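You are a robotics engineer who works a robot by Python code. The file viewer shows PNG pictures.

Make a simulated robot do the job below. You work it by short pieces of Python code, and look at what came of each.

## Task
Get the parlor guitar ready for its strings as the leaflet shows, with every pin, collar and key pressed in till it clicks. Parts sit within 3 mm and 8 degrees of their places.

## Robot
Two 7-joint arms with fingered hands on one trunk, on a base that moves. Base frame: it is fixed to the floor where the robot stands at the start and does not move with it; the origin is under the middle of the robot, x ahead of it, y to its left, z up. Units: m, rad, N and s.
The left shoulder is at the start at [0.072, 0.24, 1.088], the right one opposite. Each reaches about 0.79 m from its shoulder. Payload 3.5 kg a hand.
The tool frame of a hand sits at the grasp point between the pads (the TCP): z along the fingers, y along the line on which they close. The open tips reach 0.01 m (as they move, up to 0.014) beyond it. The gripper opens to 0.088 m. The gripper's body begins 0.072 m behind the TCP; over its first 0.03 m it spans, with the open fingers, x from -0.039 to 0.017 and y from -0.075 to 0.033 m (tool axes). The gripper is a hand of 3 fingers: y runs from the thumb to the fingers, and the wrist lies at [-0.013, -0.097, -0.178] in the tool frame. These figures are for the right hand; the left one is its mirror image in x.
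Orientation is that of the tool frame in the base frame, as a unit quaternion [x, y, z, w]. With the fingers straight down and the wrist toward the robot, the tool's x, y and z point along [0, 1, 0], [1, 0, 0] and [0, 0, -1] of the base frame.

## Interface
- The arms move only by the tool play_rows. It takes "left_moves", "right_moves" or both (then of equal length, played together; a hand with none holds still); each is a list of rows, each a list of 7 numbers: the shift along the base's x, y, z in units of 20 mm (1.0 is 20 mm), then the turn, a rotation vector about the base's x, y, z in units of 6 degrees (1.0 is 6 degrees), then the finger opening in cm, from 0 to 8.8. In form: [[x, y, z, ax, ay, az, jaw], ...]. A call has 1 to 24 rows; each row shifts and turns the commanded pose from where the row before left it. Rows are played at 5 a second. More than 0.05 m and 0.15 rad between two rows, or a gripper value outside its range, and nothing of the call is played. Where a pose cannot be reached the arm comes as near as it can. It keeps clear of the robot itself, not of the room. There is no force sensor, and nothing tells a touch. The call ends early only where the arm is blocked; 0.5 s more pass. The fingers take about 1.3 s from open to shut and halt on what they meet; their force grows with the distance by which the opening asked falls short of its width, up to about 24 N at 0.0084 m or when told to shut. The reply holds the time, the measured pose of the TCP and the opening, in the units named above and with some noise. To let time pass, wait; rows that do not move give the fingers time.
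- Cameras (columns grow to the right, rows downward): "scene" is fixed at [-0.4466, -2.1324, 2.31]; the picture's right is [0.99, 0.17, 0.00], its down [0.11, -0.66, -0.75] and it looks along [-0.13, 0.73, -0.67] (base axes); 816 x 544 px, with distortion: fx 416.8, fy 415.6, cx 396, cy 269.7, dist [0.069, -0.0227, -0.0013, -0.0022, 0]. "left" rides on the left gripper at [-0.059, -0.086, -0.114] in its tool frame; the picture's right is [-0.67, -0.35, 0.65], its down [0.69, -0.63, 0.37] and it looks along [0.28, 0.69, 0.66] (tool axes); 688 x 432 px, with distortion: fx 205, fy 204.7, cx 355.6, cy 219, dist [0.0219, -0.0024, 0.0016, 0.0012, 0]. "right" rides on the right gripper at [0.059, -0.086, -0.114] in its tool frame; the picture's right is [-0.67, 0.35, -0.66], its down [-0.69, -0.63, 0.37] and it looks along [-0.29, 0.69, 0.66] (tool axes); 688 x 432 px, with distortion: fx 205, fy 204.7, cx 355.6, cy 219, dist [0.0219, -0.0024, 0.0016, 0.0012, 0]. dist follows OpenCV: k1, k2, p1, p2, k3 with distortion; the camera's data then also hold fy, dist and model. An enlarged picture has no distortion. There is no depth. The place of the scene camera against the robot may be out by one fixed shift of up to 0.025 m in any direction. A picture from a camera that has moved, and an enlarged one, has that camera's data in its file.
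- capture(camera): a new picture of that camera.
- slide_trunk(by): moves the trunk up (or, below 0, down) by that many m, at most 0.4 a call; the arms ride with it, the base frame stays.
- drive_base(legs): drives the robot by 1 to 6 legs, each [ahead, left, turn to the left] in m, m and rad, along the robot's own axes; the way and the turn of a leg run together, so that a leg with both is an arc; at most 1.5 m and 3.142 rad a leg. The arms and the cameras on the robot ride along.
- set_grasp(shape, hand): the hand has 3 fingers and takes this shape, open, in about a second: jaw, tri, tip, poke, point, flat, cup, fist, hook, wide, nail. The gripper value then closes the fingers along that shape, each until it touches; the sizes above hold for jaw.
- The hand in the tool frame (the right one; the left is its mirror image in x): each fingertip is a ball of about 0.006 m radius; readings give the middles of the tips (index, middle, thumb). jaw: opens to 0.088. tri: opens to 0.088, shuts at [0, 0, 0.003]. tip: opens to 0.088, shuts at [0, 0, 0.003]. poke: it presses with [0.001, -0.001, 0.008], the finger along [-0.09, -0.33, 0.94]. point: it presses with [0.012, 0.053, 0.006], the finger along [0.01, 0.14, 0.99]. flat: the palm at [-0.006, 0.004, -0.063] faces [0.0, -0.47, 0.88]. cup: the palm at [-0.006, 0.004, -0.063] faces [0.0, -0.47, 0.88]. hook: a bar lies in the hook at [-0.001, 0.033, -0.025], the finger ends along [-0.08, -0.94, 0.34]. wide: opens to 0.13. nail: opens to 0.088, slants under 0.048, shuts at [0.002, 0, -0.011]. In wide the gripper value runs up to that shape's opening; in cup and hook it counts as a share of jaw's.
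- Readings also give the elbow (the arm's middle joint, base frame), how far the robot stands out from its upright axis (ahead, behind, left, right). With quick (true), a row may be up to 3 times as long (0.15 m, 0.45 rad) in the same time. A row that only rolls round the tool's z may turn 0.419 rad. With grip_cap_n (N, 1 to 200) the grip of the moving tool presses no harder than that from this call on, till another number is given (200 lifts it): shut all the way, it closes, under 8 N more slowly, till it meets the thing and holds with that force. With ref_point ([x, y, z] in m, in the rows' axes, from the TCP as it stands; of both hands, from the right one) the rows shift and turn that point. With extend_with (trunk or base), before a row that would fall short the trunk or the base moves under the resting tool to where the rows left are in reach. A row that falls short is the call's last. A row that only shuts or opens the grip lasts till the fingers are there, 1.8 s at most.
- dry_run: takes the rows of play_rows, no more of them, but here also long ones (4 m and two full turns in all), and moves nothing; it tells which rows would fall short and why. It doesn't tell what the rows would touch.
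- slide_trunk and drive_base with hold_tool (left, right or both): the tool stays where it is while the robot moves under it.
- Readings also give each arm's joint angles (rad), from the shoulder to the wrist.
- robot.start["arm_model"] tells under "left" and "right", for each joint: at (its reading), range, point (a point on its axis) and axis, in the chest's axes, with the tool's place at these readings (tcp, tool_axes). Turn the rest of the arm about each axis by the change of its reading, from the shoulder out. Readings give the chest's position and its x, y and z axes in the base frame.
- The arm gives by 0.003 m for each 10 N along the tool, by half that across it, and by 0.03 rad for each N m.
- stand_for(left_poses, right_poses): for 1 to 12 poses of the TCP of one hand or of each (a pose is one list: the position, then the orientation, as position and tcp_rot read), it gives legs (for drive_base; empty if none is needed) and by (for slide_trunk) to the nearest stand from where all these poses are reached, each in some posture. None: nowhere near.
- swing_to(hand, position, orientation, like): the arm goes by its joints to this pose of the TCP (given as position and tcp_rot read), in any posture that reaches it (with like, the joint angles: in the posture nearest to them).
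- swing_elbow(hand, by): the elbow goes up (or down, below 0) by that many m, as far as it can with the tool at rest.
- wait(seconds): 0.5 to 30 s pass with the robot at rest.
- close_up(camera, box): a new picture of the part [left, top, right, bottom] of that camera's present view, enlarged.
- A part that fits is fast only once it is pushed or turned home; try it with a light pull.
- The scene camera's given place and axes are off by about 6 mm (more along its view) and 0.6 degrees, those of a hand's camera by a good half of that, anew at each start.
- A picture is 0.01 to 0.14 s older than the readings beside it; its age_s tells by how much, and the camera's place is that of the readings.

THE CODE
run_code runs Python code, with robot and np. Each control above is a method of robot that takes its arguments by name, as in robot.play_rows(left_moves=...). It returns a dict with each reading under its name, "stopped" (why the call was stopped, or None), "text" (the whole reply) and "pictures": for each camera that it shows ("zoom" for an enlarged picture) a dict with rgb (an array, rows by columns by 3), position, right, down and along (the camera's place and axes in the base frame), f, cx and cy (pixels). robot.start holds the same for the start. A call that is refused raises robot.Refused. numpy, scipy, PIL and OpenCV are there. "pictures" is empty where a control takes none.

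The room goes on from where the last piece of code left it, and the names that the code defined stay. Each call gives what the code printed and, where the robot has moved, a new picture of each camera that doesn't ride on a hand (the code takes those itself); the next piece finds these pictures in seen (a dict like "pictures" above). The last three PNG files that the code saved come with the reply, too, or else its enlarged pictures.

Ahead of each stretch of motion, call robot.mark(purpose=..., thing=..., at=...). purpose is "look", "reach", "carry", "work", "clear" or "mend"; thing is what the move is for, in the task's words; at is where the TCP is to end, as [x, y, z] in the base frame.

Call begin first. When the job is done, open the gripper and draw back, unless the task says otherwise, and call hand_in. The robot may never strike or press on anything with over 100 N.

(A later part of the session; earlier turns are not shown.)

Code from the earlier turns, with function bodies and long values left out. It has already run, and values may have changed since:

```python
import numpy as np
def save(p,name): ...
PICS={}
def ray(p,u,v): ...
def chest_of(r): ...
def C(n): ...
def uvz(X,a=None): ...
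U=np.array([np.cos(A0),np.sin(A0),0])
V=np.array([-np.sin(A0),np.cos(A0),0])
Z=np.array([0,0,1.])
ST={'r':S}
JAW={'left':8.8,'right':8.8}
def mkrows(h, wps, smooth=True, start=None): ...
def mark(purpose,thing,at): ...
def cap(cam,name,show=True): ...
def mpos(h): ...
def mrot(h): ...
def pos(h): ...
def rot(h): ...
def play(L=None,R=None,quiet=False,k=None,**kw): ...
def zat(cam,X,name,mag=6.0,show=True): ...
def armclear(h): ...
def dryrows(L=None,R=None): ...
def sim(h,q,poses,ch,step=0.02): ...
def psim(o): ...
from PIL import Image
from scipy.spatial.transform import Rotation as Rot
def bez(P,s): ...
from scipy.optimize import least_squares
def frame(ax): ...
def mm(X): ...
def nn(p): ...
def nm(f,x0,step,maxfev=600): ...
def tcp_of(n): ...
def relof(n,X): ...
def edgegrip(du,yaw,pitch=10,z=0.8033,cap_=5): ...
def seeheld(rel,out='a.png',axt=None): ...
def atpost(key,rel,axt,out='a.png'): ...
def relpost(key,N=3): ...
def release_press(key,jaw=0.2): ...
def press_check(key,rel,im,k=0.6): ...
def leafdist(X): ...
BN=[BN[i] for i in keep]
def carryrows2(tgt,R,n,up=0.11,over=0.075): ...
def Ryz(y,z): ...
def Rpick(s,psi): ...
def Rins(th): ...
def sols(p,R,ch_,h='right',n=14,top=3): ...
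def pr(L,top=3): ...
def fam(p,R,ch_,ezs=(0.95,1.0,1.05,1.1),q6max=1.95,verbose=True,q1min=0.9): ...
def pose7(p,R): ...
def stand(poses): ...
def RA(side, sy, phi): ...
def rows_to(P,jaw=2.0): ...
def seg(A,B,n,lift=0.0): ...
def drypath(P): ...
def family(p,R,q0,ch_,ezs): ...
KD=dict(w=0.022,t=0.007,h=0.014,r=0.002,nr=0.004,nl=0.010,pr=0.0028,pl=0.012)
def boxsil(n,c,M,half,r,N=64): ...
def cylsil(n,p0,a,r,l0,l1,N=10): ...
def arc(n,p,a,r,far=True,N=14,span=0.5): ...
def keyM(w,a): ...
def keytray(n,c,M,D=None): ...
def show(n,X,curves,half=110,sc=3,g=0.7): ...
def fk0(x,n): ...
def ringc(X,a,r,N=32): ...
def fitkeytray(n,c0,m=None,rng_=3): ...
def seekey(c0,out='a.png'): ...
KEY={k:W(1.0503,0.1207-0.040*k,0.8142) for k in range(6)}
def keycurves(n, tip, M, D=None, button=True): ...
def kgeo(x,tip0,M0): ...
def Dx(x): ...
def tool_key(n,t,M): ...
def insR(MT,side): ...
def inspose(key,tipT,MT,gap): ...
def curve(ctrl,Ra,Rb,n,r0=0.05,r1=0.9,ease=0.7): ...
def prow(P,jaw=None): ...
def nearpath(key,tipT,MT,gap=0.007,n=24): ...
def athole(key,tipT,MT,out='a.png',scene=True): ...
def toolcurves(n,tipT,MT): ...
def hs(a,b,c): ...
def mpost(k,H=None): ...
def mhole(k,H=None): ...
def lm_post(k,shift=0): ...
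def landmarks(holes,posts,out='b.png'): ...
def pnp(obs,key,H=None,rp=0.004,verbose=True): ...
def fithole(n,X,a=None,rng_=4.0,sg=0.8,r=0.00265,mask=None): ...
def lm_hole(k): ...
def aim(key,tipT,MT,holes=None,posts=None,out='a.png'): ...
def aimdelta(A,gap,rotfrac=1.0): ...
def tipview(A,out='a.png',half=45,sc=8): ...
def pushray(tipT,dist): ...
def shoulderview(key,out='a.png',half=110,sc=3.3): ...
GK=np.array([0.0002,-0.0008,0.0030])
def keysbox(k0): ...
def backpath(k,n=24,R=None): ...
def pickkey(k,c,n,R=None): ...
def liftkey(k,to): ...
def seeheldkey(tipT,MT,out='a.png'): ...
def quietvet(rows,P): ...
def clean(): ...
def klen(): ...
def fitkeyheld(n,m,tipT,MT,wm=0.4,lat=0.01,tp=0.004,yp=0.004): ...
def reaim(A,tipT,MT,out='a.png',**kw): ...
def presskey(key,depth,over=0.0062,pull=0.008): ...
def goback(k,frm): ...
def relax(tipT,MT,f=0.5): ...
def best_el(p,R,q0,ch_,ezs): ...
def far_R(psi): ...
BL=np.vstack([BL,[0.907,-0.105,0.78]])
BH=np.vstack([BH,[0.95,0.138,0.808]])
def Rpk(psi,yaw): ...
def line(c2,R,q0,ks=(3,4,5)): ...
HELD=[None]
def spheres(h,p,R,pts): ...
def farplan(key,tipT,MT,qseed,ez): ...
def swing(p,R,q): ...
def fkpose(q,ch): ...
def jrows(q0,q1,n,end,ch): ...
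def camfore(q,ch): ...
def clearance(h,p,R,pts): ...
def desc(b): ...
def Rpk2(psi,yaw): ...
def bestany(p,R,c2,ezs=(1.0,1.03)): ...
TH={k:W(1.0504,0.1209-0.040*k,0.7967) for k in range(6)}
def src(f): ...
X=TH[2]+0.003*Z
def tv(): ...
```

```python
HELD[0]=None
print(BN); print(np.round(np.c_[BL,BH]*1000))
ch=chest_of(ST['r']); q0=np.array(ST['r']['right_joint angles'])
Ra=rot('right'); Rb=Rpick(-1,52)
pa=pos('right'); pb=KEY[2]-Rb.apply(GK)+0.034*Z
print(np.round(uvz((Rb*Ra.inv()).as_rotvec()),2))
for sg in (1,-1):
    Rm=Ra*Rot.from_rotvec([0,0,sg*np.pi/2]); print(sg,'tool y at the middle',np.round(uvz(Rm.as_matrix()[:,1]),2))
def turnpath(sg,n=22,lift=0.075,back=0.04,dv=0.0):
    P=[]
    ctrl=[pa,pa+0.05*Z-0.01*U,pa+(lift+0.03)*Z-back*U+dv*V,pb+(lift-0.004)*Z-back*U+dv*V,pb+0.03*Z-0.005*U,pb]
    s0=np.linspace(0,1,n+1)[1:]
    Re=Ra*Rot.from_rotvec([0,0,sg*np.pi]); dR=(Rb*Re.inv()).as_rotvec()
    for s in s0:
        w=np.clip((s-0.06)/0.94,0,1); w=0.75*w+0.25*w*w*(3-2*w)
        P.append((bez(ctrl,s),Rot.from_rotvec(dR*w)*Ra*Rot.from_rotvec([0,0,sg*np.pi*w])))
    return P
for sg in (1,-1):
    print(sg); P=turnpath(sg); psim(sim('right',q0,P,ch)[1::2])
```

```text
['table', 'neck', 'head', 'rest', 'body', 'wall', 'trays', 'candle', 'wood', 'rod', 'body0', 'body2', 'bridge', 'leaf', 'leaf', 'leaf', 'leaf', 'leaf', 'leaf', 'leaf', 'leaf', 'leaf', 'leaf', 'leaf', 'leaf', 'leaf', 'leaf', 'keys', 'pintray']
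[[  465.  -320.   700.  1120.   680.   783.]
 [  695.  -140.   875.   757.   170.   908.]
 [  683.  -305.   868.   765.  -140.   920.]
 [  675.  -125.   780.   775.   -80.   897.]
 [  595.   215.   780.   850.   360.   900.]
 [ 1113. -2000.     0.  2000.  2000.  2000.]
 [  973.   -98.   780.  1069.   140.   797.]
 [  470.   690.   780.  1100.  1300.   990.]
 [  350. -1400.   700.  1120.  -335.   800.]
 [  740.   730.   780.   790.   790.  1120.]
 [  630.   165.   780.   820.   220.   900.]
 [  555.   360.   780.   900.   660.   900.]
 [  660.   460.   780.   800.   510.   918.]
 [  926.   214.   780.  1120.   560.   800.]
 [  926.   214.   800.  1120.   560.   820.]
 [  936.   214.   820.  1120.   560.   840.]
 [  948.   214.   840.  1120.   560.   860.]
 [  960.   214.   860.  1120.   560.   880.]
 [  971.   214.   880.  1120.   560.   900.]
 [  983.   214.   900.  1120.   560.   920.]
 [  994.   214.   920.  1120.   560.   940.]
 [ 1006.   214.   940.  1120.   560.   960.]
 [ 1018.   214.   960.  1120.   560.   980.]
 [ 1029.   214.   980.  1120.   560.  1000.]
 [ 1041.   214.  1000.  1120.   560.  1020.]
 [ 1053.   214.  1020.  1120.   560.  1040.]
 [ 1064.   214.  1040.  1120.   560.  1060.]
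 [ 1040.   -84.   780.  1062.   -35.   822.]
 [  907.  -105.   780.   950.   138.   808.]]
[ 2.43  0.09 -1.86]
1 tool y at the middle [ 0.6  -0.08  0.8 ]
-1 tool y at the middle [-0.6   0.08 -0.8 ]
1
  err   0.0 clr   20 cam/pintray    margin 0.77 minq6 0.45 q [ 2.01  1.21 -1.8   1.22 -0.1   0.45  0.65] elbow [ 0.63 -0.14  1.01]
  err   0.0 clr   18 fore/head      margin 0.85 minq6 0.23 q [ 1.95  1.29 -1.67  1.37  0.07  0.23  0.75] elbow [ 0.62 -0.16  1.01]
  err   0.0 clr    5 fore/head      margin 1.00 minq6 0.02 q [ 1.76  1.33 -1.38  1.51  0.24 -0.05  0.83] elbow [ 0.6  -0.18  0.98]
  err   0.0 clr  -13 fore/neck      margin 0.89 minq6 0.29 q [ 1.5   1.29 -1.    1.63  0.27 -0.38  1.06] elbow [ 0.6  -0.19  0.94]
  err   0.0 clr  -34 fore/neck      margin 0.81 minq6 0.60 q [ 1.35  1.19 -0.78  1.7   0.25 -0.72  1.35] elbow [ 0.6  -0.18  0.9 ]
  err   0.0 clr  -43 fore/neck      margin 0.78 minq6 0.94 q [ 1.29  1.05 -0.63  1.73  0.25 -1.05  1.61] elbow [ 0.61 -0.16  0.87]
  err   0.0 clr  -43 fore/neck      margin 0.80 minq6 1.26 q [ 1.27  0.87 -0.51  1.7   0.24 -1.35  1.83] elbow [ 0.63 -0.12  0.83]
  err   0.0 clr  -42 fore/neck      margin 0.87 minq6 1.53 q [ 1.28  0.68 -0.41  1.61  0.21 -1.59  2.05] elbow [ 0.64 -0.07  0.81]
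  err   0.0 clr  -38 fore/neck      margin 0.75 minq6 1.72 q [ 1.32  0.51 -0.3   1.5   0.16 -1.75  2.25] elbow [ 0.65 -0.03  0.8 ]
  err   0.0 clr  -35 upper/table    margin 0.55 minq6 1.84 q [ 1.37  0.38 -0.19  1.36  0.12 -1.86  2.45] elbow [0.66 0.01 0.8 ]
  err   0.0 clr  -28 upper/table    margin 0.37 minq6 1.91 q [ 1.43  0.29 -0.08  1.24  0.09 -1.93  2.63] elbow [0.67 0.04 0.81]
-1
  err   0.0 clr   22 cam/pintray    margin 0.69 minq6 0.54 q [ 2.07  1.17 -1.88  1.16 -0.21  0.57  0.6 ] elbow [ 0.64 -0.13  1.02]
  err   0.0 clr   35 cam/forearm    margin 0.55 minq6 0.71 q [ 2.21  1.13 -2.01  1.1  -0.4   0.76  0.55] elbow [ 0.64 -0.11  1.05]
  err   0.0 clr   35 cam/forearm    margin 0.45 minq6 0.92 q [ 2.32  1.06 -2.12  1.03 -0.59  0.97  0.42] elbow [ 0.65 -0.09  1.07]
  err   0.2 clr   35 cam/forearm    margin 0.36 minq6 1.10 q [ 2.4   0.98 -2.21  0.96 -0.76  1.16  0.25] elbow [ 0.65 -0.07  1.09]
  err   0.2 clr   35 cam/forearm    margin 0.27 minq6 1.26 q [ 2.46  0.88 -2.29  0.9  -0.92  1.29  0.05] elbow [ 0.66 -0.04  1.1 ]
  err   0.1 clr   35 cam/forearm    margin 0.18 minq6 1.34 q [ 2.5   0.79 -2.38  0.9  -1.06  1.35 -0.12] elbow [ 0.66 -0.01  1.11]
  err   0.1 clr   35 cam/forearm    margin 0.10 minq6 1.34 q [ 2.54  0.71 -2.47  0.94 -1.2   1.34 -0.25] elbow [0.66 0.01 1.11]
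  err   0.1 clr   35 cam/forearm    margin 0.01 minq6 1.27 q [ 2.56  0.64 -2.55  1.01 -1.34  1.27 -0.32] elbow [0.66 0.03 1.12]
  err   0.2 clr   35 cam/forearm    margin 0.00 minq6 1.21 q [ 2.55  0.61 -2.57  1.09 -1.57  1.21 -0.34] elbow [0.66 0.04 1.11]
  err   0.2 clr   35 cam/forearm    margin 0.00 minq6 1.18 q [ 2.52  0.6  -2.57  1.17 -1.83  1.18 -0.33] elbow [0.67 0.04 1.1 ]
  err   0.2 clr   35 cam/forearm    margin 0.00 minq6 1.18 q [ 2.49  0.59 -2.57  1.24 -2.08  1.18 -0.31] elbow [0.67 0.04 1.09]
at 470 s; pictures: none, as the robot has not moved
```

```python
def turnpath(n=27,lift=0.06,back=0.035):
    P=[]
    ctrl=[pa,pa+0.06*Z-0.012*U,pa+(lift+0.02)*Z-back*U,pb+(lift-0.014)*Z-back*U,pb+0.025*Z-0.005*U,pb]
    s0=np.linspace(0,1,n+1)[1:]
    Re=Ra*Rot.from_rotvec([0,0,-np.pi]); dR=(Rb*Re.inv()).as_rotvec()
    for s in s0:
        w=np.clip((s-0.07)/0.93,0,1); w=0.75*w+0.25*w*w*(3-2*w)
        P.append((bez(ctrl,s),Rot.from_rotvec(dR*w)*Ra*Rot.from_rotvec([0,0,-np.pi*w])))
    return P
keysbox(2)
P=turnpath(); rows=prow(P,2.0)
for (p,R_),w in list(zip(P,rows))[:6]: print(mm(p),np.round(np.degrees((R_*Ra.inv()).magnitude()),1))
a=np.array(rows); print(np.linalg.norm(a[:,:3],axis=1).max()*20,np.linalg.norm(a[:,3:6],axis=1).max()*6)
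psim(sim('right',q0,P,ch)[0::2])
dryrows(None,rows[:3]); dryrows(None,rows)
for b in family(pb,Rb,[2.2,0.8,-2.1,1.2,-2.6,1.6,-0.5],ch,[1.0,1.03,1.05,1.07,1.09]): pr([b])
pk=KEY[2]-Rb.apply(GK)
for b in family(pk,Rb,[2.2,0.8,-2.1,1.2,-2.6,1.6,-0.5],ch,[1.0,1.03,1.05,1.07,1.09]): pr([b])
```

```text
[1045.    41.1  826.8] 0.0
[1042.5   41.1  836.3] 0.6
[1039.8   41.1  844.9] 6.4
[1037.1   41.1  852.5] 12.6
[1034.5   41.   859.2] 19.1
[1032.    41.   865.1] 26.0
10.831538207864861 8.266646988262547
  err   0.1 clr   13 cam/pintray    margin 0.75 minq6 0.51 q [ 2.    1.17 -1.81  1.16 -0.14  0.51  0.59] elbow [ 0.64 -0.13  1.01]
  err   0.0 clr   31 cam/pintray    margin 0.66 minq6 0.56 q [ 2.1   1.17 -1.9   1.16 -0.24  0.59  0.61] elbow [ 0.64 -0.13  1.03]
  err   0.0 clr   35 cam/forearm    margin 0.56 minq6 0.71 q [ 2.21  1.13 -2.01  1.11 -0.39  0.75  0.55] elbow [ 0.64 -0.11  1.05]
  err   0.0 clr   35 cam/forearm    margin 0.47 minq6 0.87 q [ 2.29  1.08 -2.09  1.04 -0.54  0.91  0.46] elbow [ 0.65 -0.1   1.06]
  err   0.0 clr   35 cam/forearm    margin 0.40 minq6 1.03 q [ 2.36  1.01 -2.17  0.98 -0.69  1.07  0.32] elbow [ 0.65 -0.08  1.08]
  err   0.0 clr   35 cam/forearm    margin 0.33 minq6 1.17 q [ 2.41  0.93 -2.24  0.93 -0.82  1.2   0.17] elbow [ 0.66 -0.05  1.09]
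  err   0.0 clr   35 cam/forearm    margin 0.25 minq6 1.26 q [ 2.45  0.86 -2.31  0.9  -0.95  1.28  0.02] elbow [ 0.66 -0.03  1.1 ]
  err   0.2 clr   35 cam/forearm    margin 0.18 minq6 1.31 q [ 2.48  0.78 -2.39  0.9  -1.06  1.32 -0.12] elbow [ 0.66 -0.01  1.1 ]
  err   0.2 clr   35 cam/forearm    margin 0.11 minq6 1.31 q [ 2.51  0.72 -2.46  0.93 -1.18  1.31 -0.22] elbow [0.66 0.01 1.11]
  err   0.2 clr   35 cam/forearm    margin 0.03 minq6 1.26 q [ 2.53  0.66 -2.53  0.98 -1.29  1.26 -0.29] elbow [0.66 0.03 1.11]
  err   0.2 clr   35 cam/forearm    margin 0.00 minq6 1.22 q [ 2.54  0.62 -2.57  1.05 -1.45  1.22 -0.32] elbow [0.66 0.04 1.11]
  err   0.2 clr   35 cam/forearm    margin 0.00 minq6 1.19 q [ 2.53  0.6  -2.57  1.12 -1.66  1.19 -0.32] elbow [0.67 0.04 1.11]
  err   0.2 clr   35 cam/forearm    margin 0.00 minq6 1.18 q [ 2.51  0.59 -2.57  1.18 -1.88  1.18 -0.32] elbow [0.67 0.04 1.1 ]
  err   0.2 clr   33 pip/keys       margin 0.00 minq6 1.18 q [ 2.49  0.59 -2.57  1.24 -2.08  1.18 -0.31] elbow [0.67 0.04 1.09]
every row is in reach
every row is in reach
   clr   33 pip/keys     mg 0.01 q [ 2.09  0.85 -1.73  1.26 -2.85  1.72 -0.75] el [ 0.68 -0.04  1.01]
   clr   33 pip/keys     mg 0.13 q [ 2.17  0.83 -1.87  1.26 -2.73  1.64 -0.67] el [ 0.68 -0.03  1.03]
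   clr   33 pip/keys     mg 0.29 q [ 2.26  0.8  -2.05  1.25 -2.57  1.54 -0.57] el [ 0.68 -0.02  1.05]
   clr   33 pip/keys     mg 0.32 q [ 2.36  0.74 -2.25  1.25 -2.4   1.41 -0.46] el [ 0.68 -0.    1.07]
   clr   33 pip/keys     mg 0.07 q [ 2.46  0.63 -2.49  1.24 -2.16  1.24 -0.35] el [0.67 0.03 1.09]
   clr    7 pip/keys     mg 0.02 q [ 2.06  0.82 -1.78  1.25 -2.84  1.67 -0.66] el [ 0.69 -0.04  1.  ]
   clr    7 pip/keys     mg 0.25 q [ 2.2   0.77 -2.04  1.24 -2.62  1.53 -0.51] el [ 0.69 -0.02  1.03]
   clr    7 pip/keys     mg 0.33 q [ 2.29  0.72 -2.24  1.24 -2.44  1.4  -0.4 ] el [0.69 0.   1.05]
   clr    7 pip/keys     mg 0.08 q [ 2.39  0.61 -2.48  1.23 -2.21  1.23 -0.28] el [0.68 0.03 1.07]
   clr    7 pip/keys     mg 0.01 q [ 2.42  0.58 -2.56  1.23 -2.14  1.17 -0.25] el [0.68 0.04 1.07]
at 470 s; pictures: scene
```

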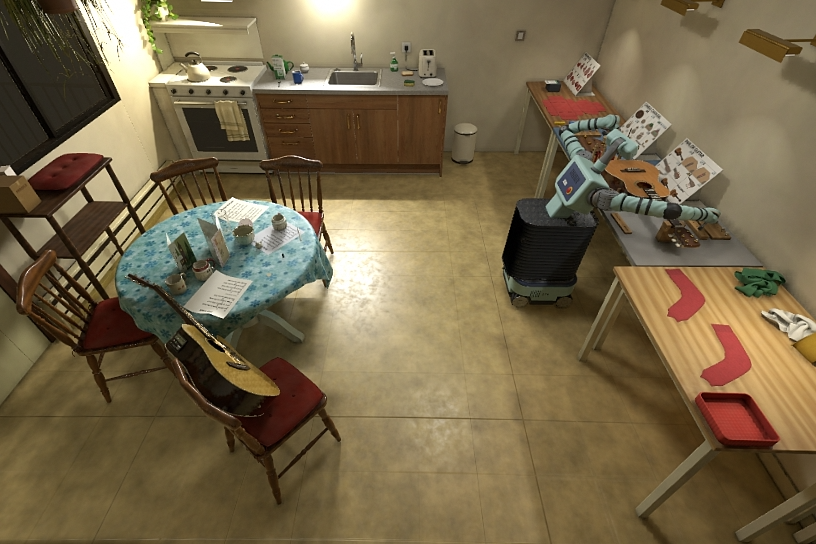

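```python
RP=Rb; MT0=RP.inv().as_matrix()@keyM(U,-Z)
mark('mend','key',pk)
r=play(R=rows[:12],k=0.0); print(r['stopped'],armclear('right'))
if r['stopped'] is None and uvz(r['right_elbow'])[2]>1.02:
    r=play(R=rows[12:],k=0.6); print(r['stopped'],armclear('right'))
    c,M,n,m=seekey(KEY[2])
    cap('right','r_now')
```

```text
right meas [1024.1   41.5  885. ] est [1023.1   40.6  884.5] drot [-0.07  0.12  0.37] open 0.0204 elbow [ 0.655 -0.049  1.087] q [2.389, 0.925, -2.166, 0.92, -0.998, 1.278, 0.113] t 472.6
None (np.float64(0.03547355315491741), 'cam/forearm')
right meas [1047.9   40.9  850. ] est [1047.8   39.9  849.9] drot [-0.16  0.17 -0.02] open 0.0204 elbow [0.676 0.001 1.075] q [2.396, 0.737, -2.283, 1.274, -2.368, 1.4, -0.449] t 476.1
None (np.float64(0.035424753895311696), 'cam/forearm')
key [1051.1   41.3  814.8] yaw 8.4 score 0.53 tool [-26.5   0.2  24.5] pic tcp [1048.2   41.6  850.8]
at 476 s; pictures: scene, a.png, r_now.png
```

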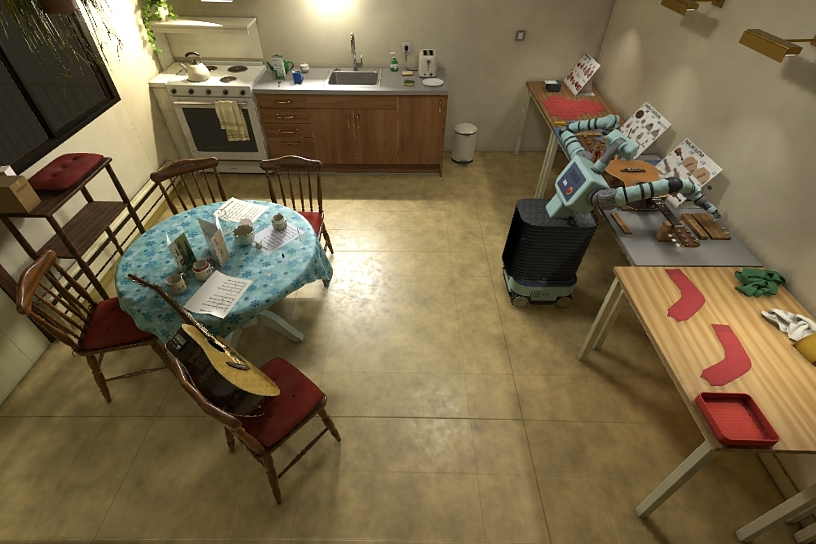

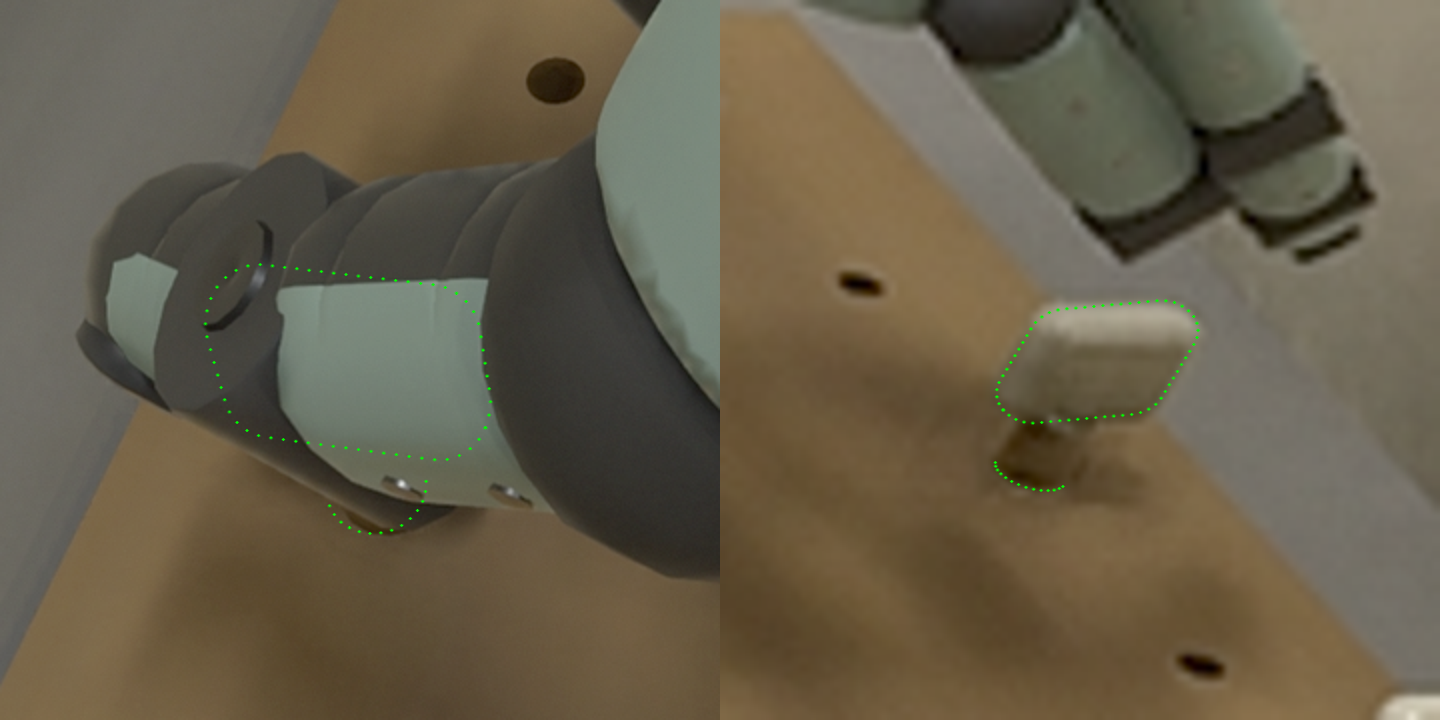

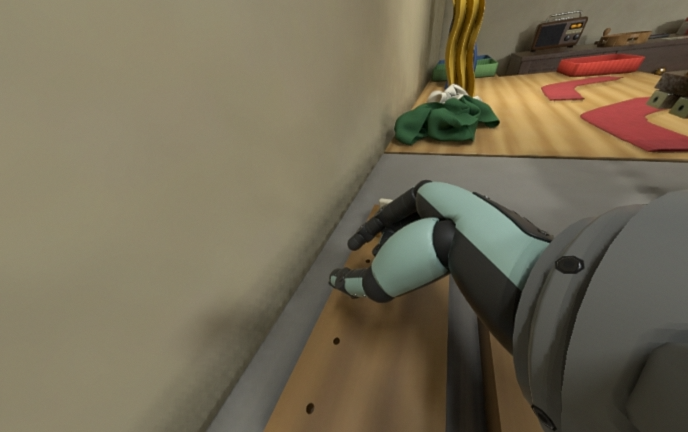

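```python
ks=[k for k in PICS if k.startswith('r') and k[1:].isdigit()]
ks=sorted(ks,key=lambda k:int(k[1:])); print(ks[-14:])
for k in ks[-14:]: print(k,mm(tcp_of(k)[0]))
n0=ks[-8]
p,Rt=tcp_of(n0)
def hyp(psi,dw=0,da=0):
    R_=Rpick(-1,psi); MT_=R_.inv().as_matrix()@keyM(U,-Z); w=MT_[:,0]*np.sign(MT_[2,0])
    tip=np.array([0.0003,-0.0005,0.0035])+(0.026+da)*MT_[:,2]+dw*w
    t=p+Rt.apply(tip); M=Rt.as_matrix()@MT_
    c=t-klen()*M[:,2]
    return keycurves(n0,t,M,button=False)+[(boxsil(n0,c,M,[KD['w']/2,KD['t']/2,KD['h']/2],KD['r']),1)]
Xc=p+Rt.apply([-0.005,0,0.01])
ims=[show(n0,Xc,hyp(*a),half=120,sc=3) for a in [(52,0,0),(52,0.004,0.003),(60,0,0),(60,0.004,0.003)]]
Image.fromarray(np.vstack([np.hstack(ims[:2]),np.hstack(ims[2:])])).save('a.png')
```

```text
['r629', 'r631', 'r633', 'r635', 'r637', 'r640', 'r642', 'r644', 'r646', 'r649', 'r651', 'r653', 'r655', 'r657']
r629 [ 639.6 -297.2 1008.3]
r631 [1033.4    2.7  864.2]
r633 [1048.1    4.   816.6]
r635 [1048.     2.7  846.9]
r637 [955.4 -18.6 918.3]
r640 [1048.8   41.3  832.3]
r642 [1048.8   41.3  832.3]
r644 [1047.8   40.9  826.8]
r646 [1046.5   39.5  822.9]
r649 [1045.8   42.2  823.3]
r651 [1048.2   42.   820.5]
r653 [1048.    41.7  816.3]
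r655 [1047.8   41.8  816.1]
r657 [1048.2   41.6  850.8]
at 476 s; pictures: a.png
```

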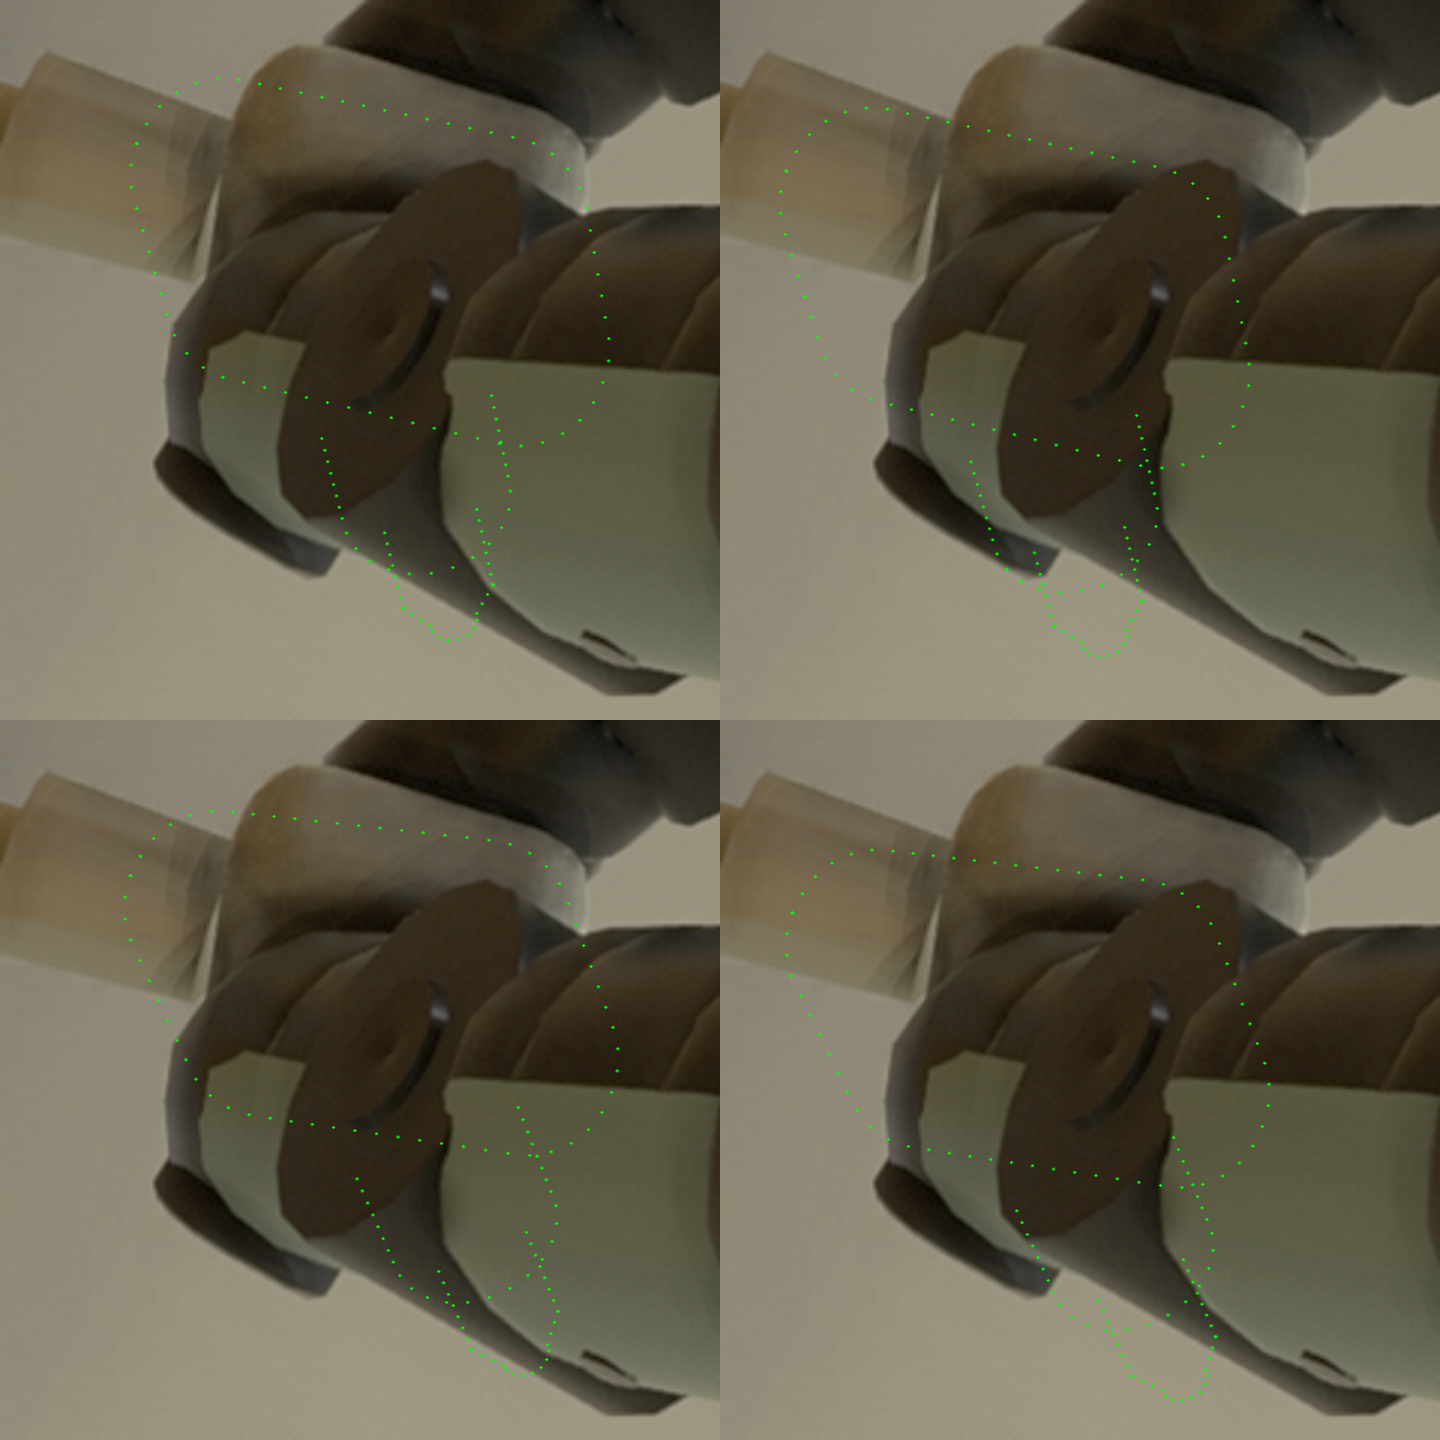

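```python
def trayholes(ks,k0,out='a.png',z=0.7977):
    obs=[];ims=[]
    for k in ks:
        X=TH[k].copy(); X[2]=z; n=nn('r'); zat('right',X,n,mag=6,show=False); uv,Y,s=fithole(n,X,a=Z); obs.append((k,n,uv,X,s)); ims.append(show(n,Y,[(ringc(Y,Z,0.0027),1)],half=60,sc=3))
    def f(x):
        r=[]
        for k,n,uv,X,s in obs:
            Y=X+1e-3*x[:3]+np.cross(1e-3*x[3]*Z,X-TH[k0]); o,d=ray(C(n),*uv); e1,e2=frame(d); r+=[1e3*(Y-o)@e1/0.15,1e3*(Y-o)@e2/0.15]
        return np.r_[r,x[:2]/3,x[2]/1.0,x[3]/8]
    s=least_squares(f,np.zeros(4)); print('shift',mm(s.x[:3]*1e-3),'yaw mrad',round(s.x[3],1),'res',np.round(s.fun[:-4],1),[round(o[4],2) for o in obs])
    Image.fromarray(np.hstack(ims)).save(out)
    X=TH[k0].copy(); X[2]=z
    return X+1e-3*s.x[:3]+(KD['nl']+KD['h']/2)*Z,obs[0][1]
cK,nK=trayholes([0,1,3],2)
print(mm(cK),np.round(relof(nK,cK)*1000,1),mm(tcp_of(nK)[0]))
l=nn('l'); zat('left',KEY[2],l,mag=6,show=False)
Image.fromarray(np.hstack([show(l,KEY[2]+0.01*Z,keytray(l,KEY[2],keyM(U,-Z)),half=60,sc=6),show(m,KEY[2],keytray(m,KEY[2],keyM(U,-Z)),half=45,sc=8)])).save('b.png')
```

```text
shift [-0.6 -0.2  0.3] yaw mrad -2.9 res [-0.  -0.1  0.1  0.1 -0.1  0. ] [np.float64(0.87), np.float64(0.93), np.float64(0.93)]
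[1049.8   40.7  814.8] [-27.3   0.8  23.5] [1048.2   41.6  850.8]
at 476 s; pictures: a.png, b.png
```

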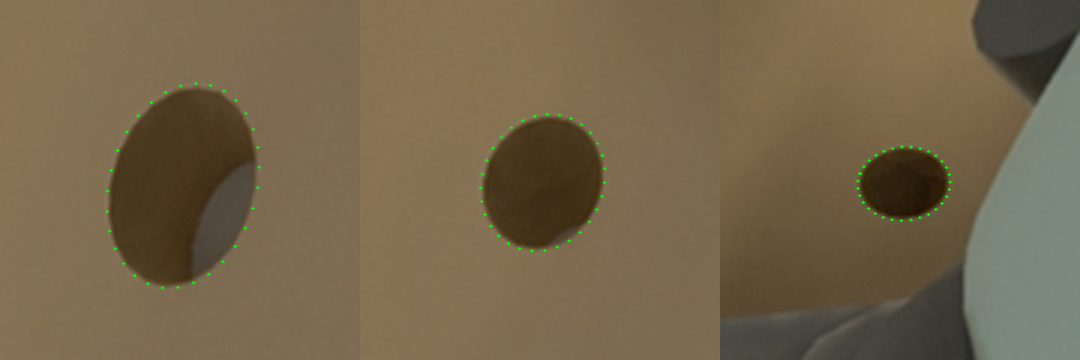

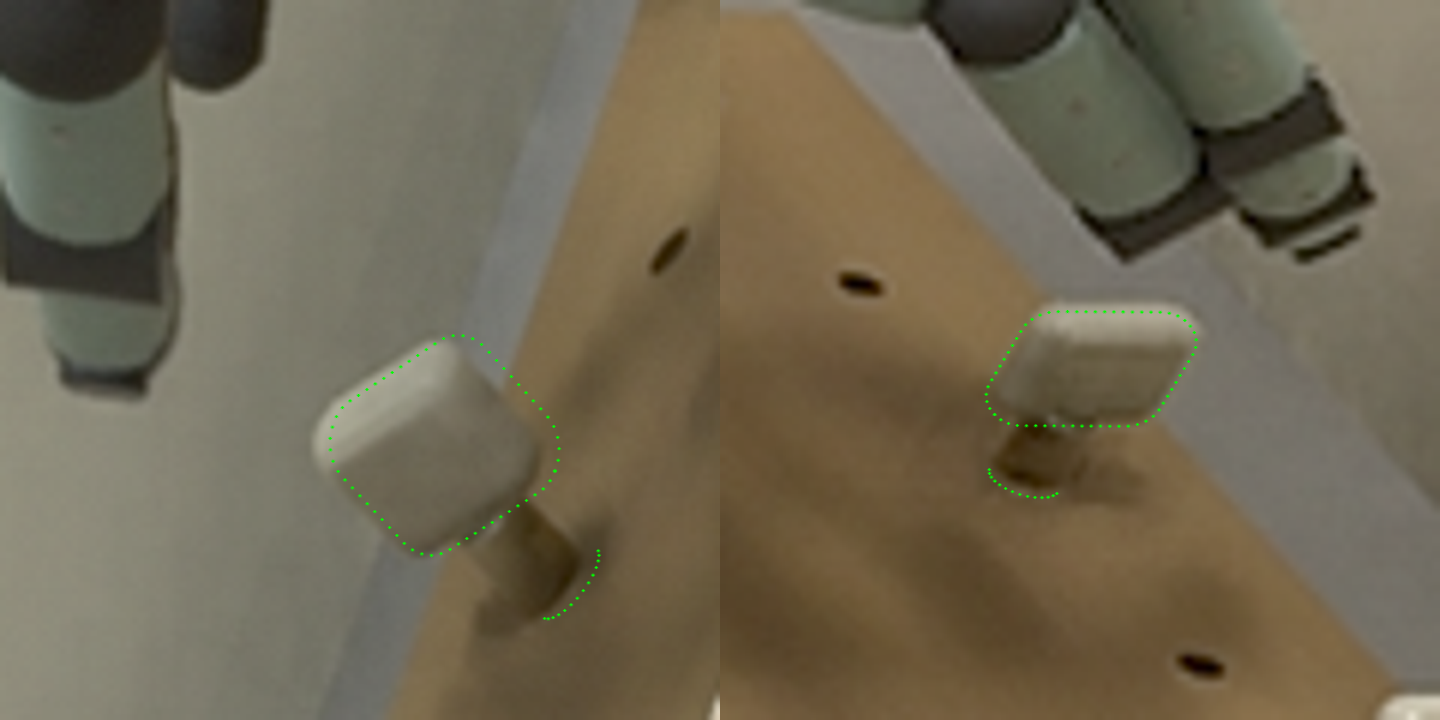

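```python
GK1=GK.copy(); GK=GK1+0.002*RP.inv().apply(U)+0.001*RP.inv().apply(-Z); print(np.round(GK*1000,1))
def pickkey2(k,c,n,R=None,purpose='reach'):
    R=RP if R is None else R
    d1=rot('right').apply(relof(n,c))-R.apply(GK); print(mm(d1),mm(KEY[k]+0.0006*Z-R.apply(GK)-pos('right'))); d=d1
    p0=pos('right'); tk=p0+d
    mark(purpose,'key',tk)
    play(R=mkrows('right',[dict(p=p0+d*np.array([0.75,0.75,0.5]),R=R,n=1),dict(p=p0+d*np.array([1,1,0.85]),n=1),dict(p=tk,n=1)],smooth=False),k=0.1); print(armclear('right'))
pickkey2(2,cK,nK,purpose='mend')
cK,nK=trayholes([0,1],2,out='/tmp/x.png')
print(mm(cK),np.round(relof(nK,cK)*1000,1),mm(tcp_of(nK)[0]))
c,M,n,m=seekey(cK)
```

```text
[ 0.6 -0.8  5.2]
[ -2.8  -1.7 -33.3] [ -2.   -0.6 -32.5]
right meas [1044.6   39.   816.3] est [1045.    38.8  816.6] drot [-0.    0.15 -0.08] open 0.0204 elbow [ 0.679 -0.001  1.059] q [2.34, 0.723, -2.29, 1.286, -2.41, 1.388, -0.368] t 477.2
(np.float64(0.013881546534008568), 'pip/keys')
shift [ 0.   1.  -0.9] yaw mrad -2.6 res [ 0.2  0.4 -0.2 -0.5] [np.float64(0.92), np.float64(0.93)]
[1050.4   41.9  813.6] [ 2.  -1.8  5.3] [1045.    40.1  815.3]
key [1050.7   42.3  813. ] yaw -1.5 score 0.67 tool [ 1.7 -2.2  6. ] pic tcp [1045.    40.1  815.3]
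at 477 s; pictures: scene, x.png, a.png
```

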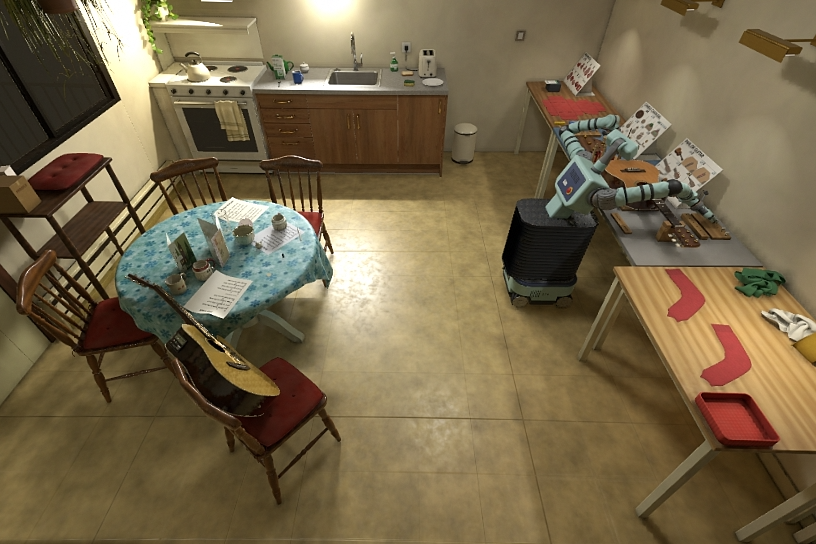

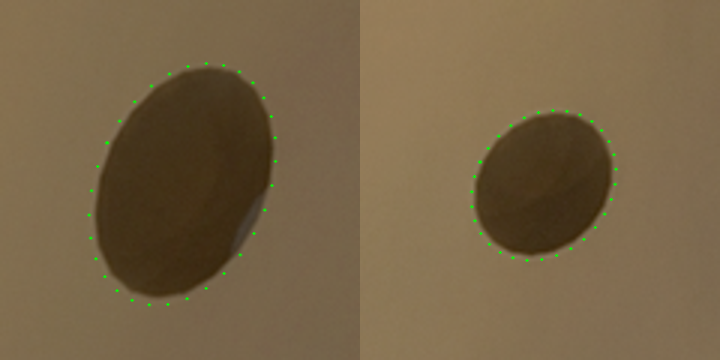

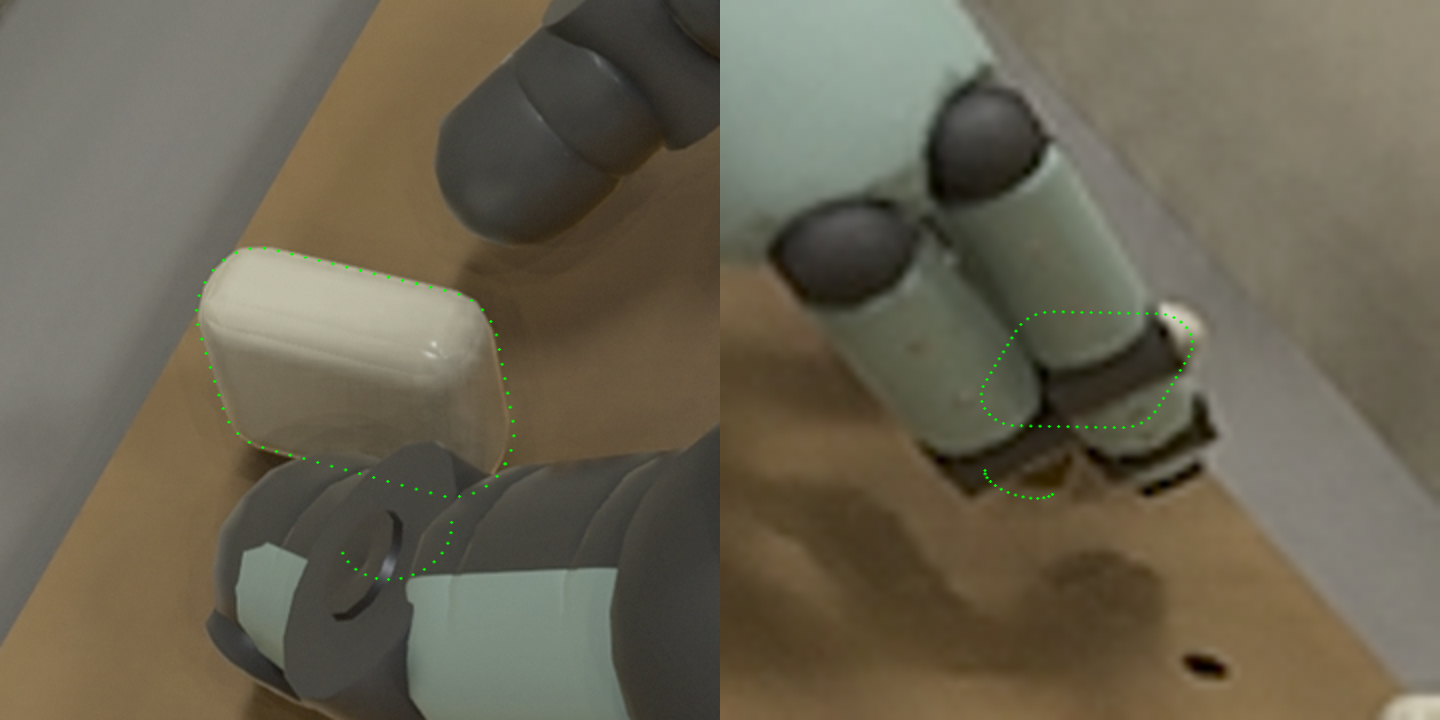

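```python
play(R=mkrows('right',[dict(d=0.0010*V+0.0006*U+0.0006*Z,n=1)],smooth=False),k=0.1,quiet=True)
liftkey(2,'f0')
tip0=np.array([0.0003,-0.0005,0.0035])+0.0268*MT0[:,2]+0.0024*RP.inv().apply(U)
Xt=mpos('right')+mrot('right').apply(tip0-0.012*MT0[:,2])
n=nn('r'); zat('right',Xt,n,mag=6,show=False); m=nn('s'); zat('scene',Xt,m,show=False); l=nn('l'); zat('left',Xt,l,mag=6,show=False)
p,Rt=tcp_of(n); t=p+Rt.apply(tip0); M=Rt.as_matrix()@MT0
def fullkey(n,t,M): return keycurves(n,t,M,button=False)+[(boxsil(n,t-klen()*M[:,2],M,[KD['w']/2,KD['t']/2,KD['h']/2],KD['r']),1)]
Image.fromarray(np.vstack([np.hstack([show(n,Xt,[],half=120,sc=3),show(n,Xt,fullkey(n,t,M),half=120,sc=3)]),np.hstack([show(m,Xt,fullkey(m,t,M),half=30,sc=12),show(l,Xt,fullkey(l,t,M),half=45,sc=8)])])).save('a.png')
```

```text
right meas [1045.9   39.7  816.3] est [1045.6   39.8  817.1] drot [-0.    0.13 -0.06] open 0.004 elbow [0.677 0.005 1.059] q [2.337, 0.721, -2.288, 1.278, -2.407, 1.384, -0.375] t 479.8
[[0.002, 0.0073, 0.0031], [-0.0068, -0.003, -0.0444], [0.0002, -0.0087, 0.0018]] 0.004
right meas [1045.4   40.   847.6] est [1045.6   39.8  847. ] drot [-0.    0.11 -0.06] open 0.0042 elbow [0.675 0.001 1.077] q [2.396, 0.745, -2.285, 1.29, -2.375, 1.401, -0.435] t 481.0
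[[0.002, 0.0073, 0.0031], [-0.0074, -0.0019, -0.0483], [0.0, -0.0082, 0.0017]] 0.0042
at 481 s; pictures: scene, a.png
```

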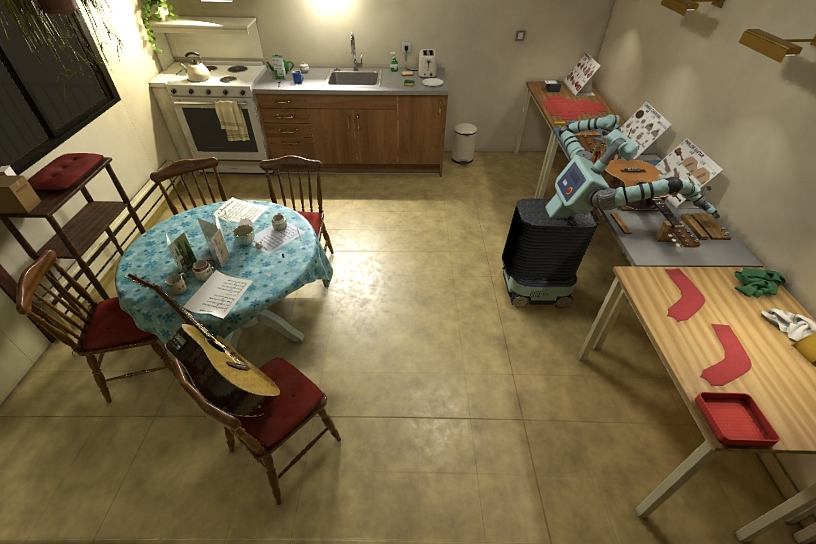

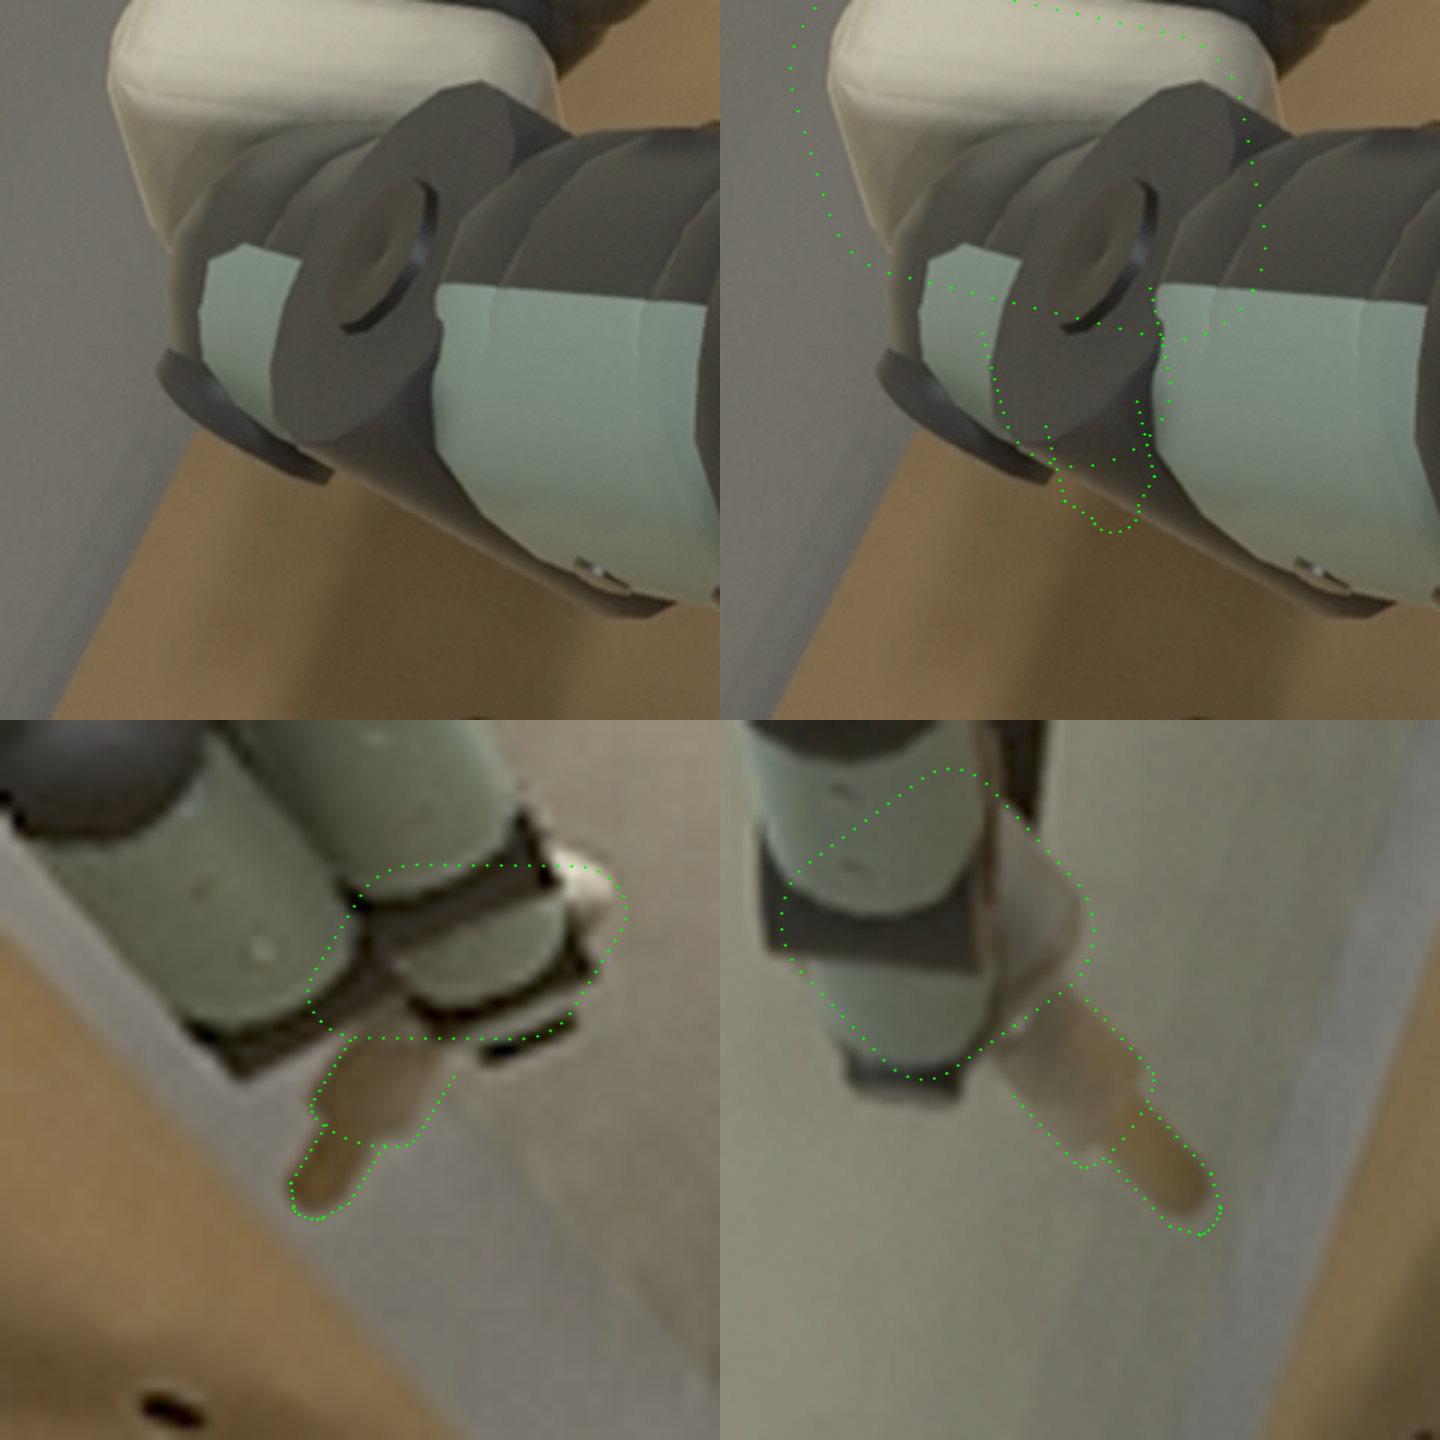

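```python
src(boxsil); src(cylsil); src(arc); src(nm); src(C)
zt=0.7977
def TZ(k): X=TH[k].copy(); X[2]=zt; return X
# right camera: holes
cK,nK=trayholes([0,1,2],2,out='/tmp/x.png')
shR=cK-(KD['nl']+KD['h']/2)*Z-TZ(2)
ims=[np.array(Image.open('/tmp/x.png'))]
SH={}
for cam,nm_ in (('scene','s'),('left','l')):
    k_=nn(nm_); zat(cam,TZ(2)+0.01*Z,k_,mag=6,show=False); sh=[];row=[]
    for k in (1,2,3):
        uv,Y,s=fithole(k_,TZ(k),a=Z,sg=0.6); sh.append(Y-TZ(k)); print(cam,k,mm(Y-TZ(k)),round(s,2)); row.append(show(k_,Y,[(ringc(Y,Z,0.0027),1)],half=12,sc=15))
    SH[cam]=(k_,np.mean(sh,axis=0)); ims.append(np.hstack(row))
Image.fromarray(np.vstack(ims)).save('a.png')
n=nn('r'); zat('right',mpos('right')+mrot('right').apply([0,0,0.006]),n,mag=6,show=False); save(PICS[n],'b.png'); print(mm(tcp_of(n)[0]),mm(tcp_of(nK)[0]))
```

```text
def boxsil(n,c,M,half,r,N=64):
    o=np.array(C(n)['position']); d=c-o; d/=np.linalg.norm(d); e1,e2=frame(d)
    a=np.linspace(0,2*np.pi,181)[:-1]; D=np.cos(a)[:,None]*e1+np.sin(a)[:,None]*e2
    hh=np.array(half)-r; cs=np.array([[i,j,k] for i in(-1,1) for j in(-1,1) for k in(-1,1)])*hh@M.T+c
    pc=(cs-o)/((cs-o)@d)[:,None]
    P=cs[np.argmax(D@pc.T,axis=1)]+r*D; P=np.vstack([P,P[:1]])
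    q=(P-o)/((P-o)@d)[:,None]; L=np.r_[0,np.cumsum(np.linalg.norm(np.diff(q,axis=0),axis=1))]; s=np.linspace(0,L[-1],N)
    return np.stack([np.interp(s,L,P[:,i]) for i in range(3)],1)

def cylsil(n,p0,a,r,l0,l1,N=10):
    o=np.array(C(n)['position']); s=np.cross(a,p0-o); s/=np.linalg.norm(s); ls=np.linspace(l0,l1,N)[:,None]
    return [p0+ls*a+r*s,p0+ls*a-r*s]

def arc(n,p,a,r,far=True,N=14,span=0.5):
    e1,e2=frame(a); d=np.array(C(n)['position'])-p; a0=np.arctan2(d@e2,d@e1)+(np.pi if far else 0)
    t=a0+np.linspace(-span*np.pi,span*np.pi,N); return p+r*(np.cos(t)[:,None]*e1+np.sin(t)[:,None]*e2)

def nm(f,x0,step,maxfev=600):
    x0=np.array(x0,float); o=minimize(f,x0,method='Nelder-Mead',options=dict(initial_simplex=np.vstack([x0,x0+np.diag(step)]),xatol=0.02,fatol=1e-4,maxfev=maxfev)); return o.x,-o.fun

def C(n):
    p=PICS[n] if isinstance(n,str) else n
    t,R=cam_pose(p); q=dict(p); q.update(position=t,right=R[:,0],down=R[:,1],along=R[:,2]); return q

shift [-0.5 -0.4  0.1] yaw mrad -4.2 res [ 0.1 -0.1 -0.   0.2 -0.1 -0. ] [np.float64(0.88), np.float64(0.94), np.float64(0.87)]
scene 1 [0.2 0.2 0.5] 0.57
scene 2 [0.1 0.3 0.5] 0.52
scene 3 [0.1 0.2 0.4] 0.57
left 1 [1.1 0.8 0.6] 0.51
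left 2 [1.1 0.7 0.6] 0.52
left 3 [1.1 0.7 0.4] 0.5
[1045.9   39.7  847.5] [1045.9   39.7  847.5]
at 481 s; pictures: x.png, a.png, b.png
```

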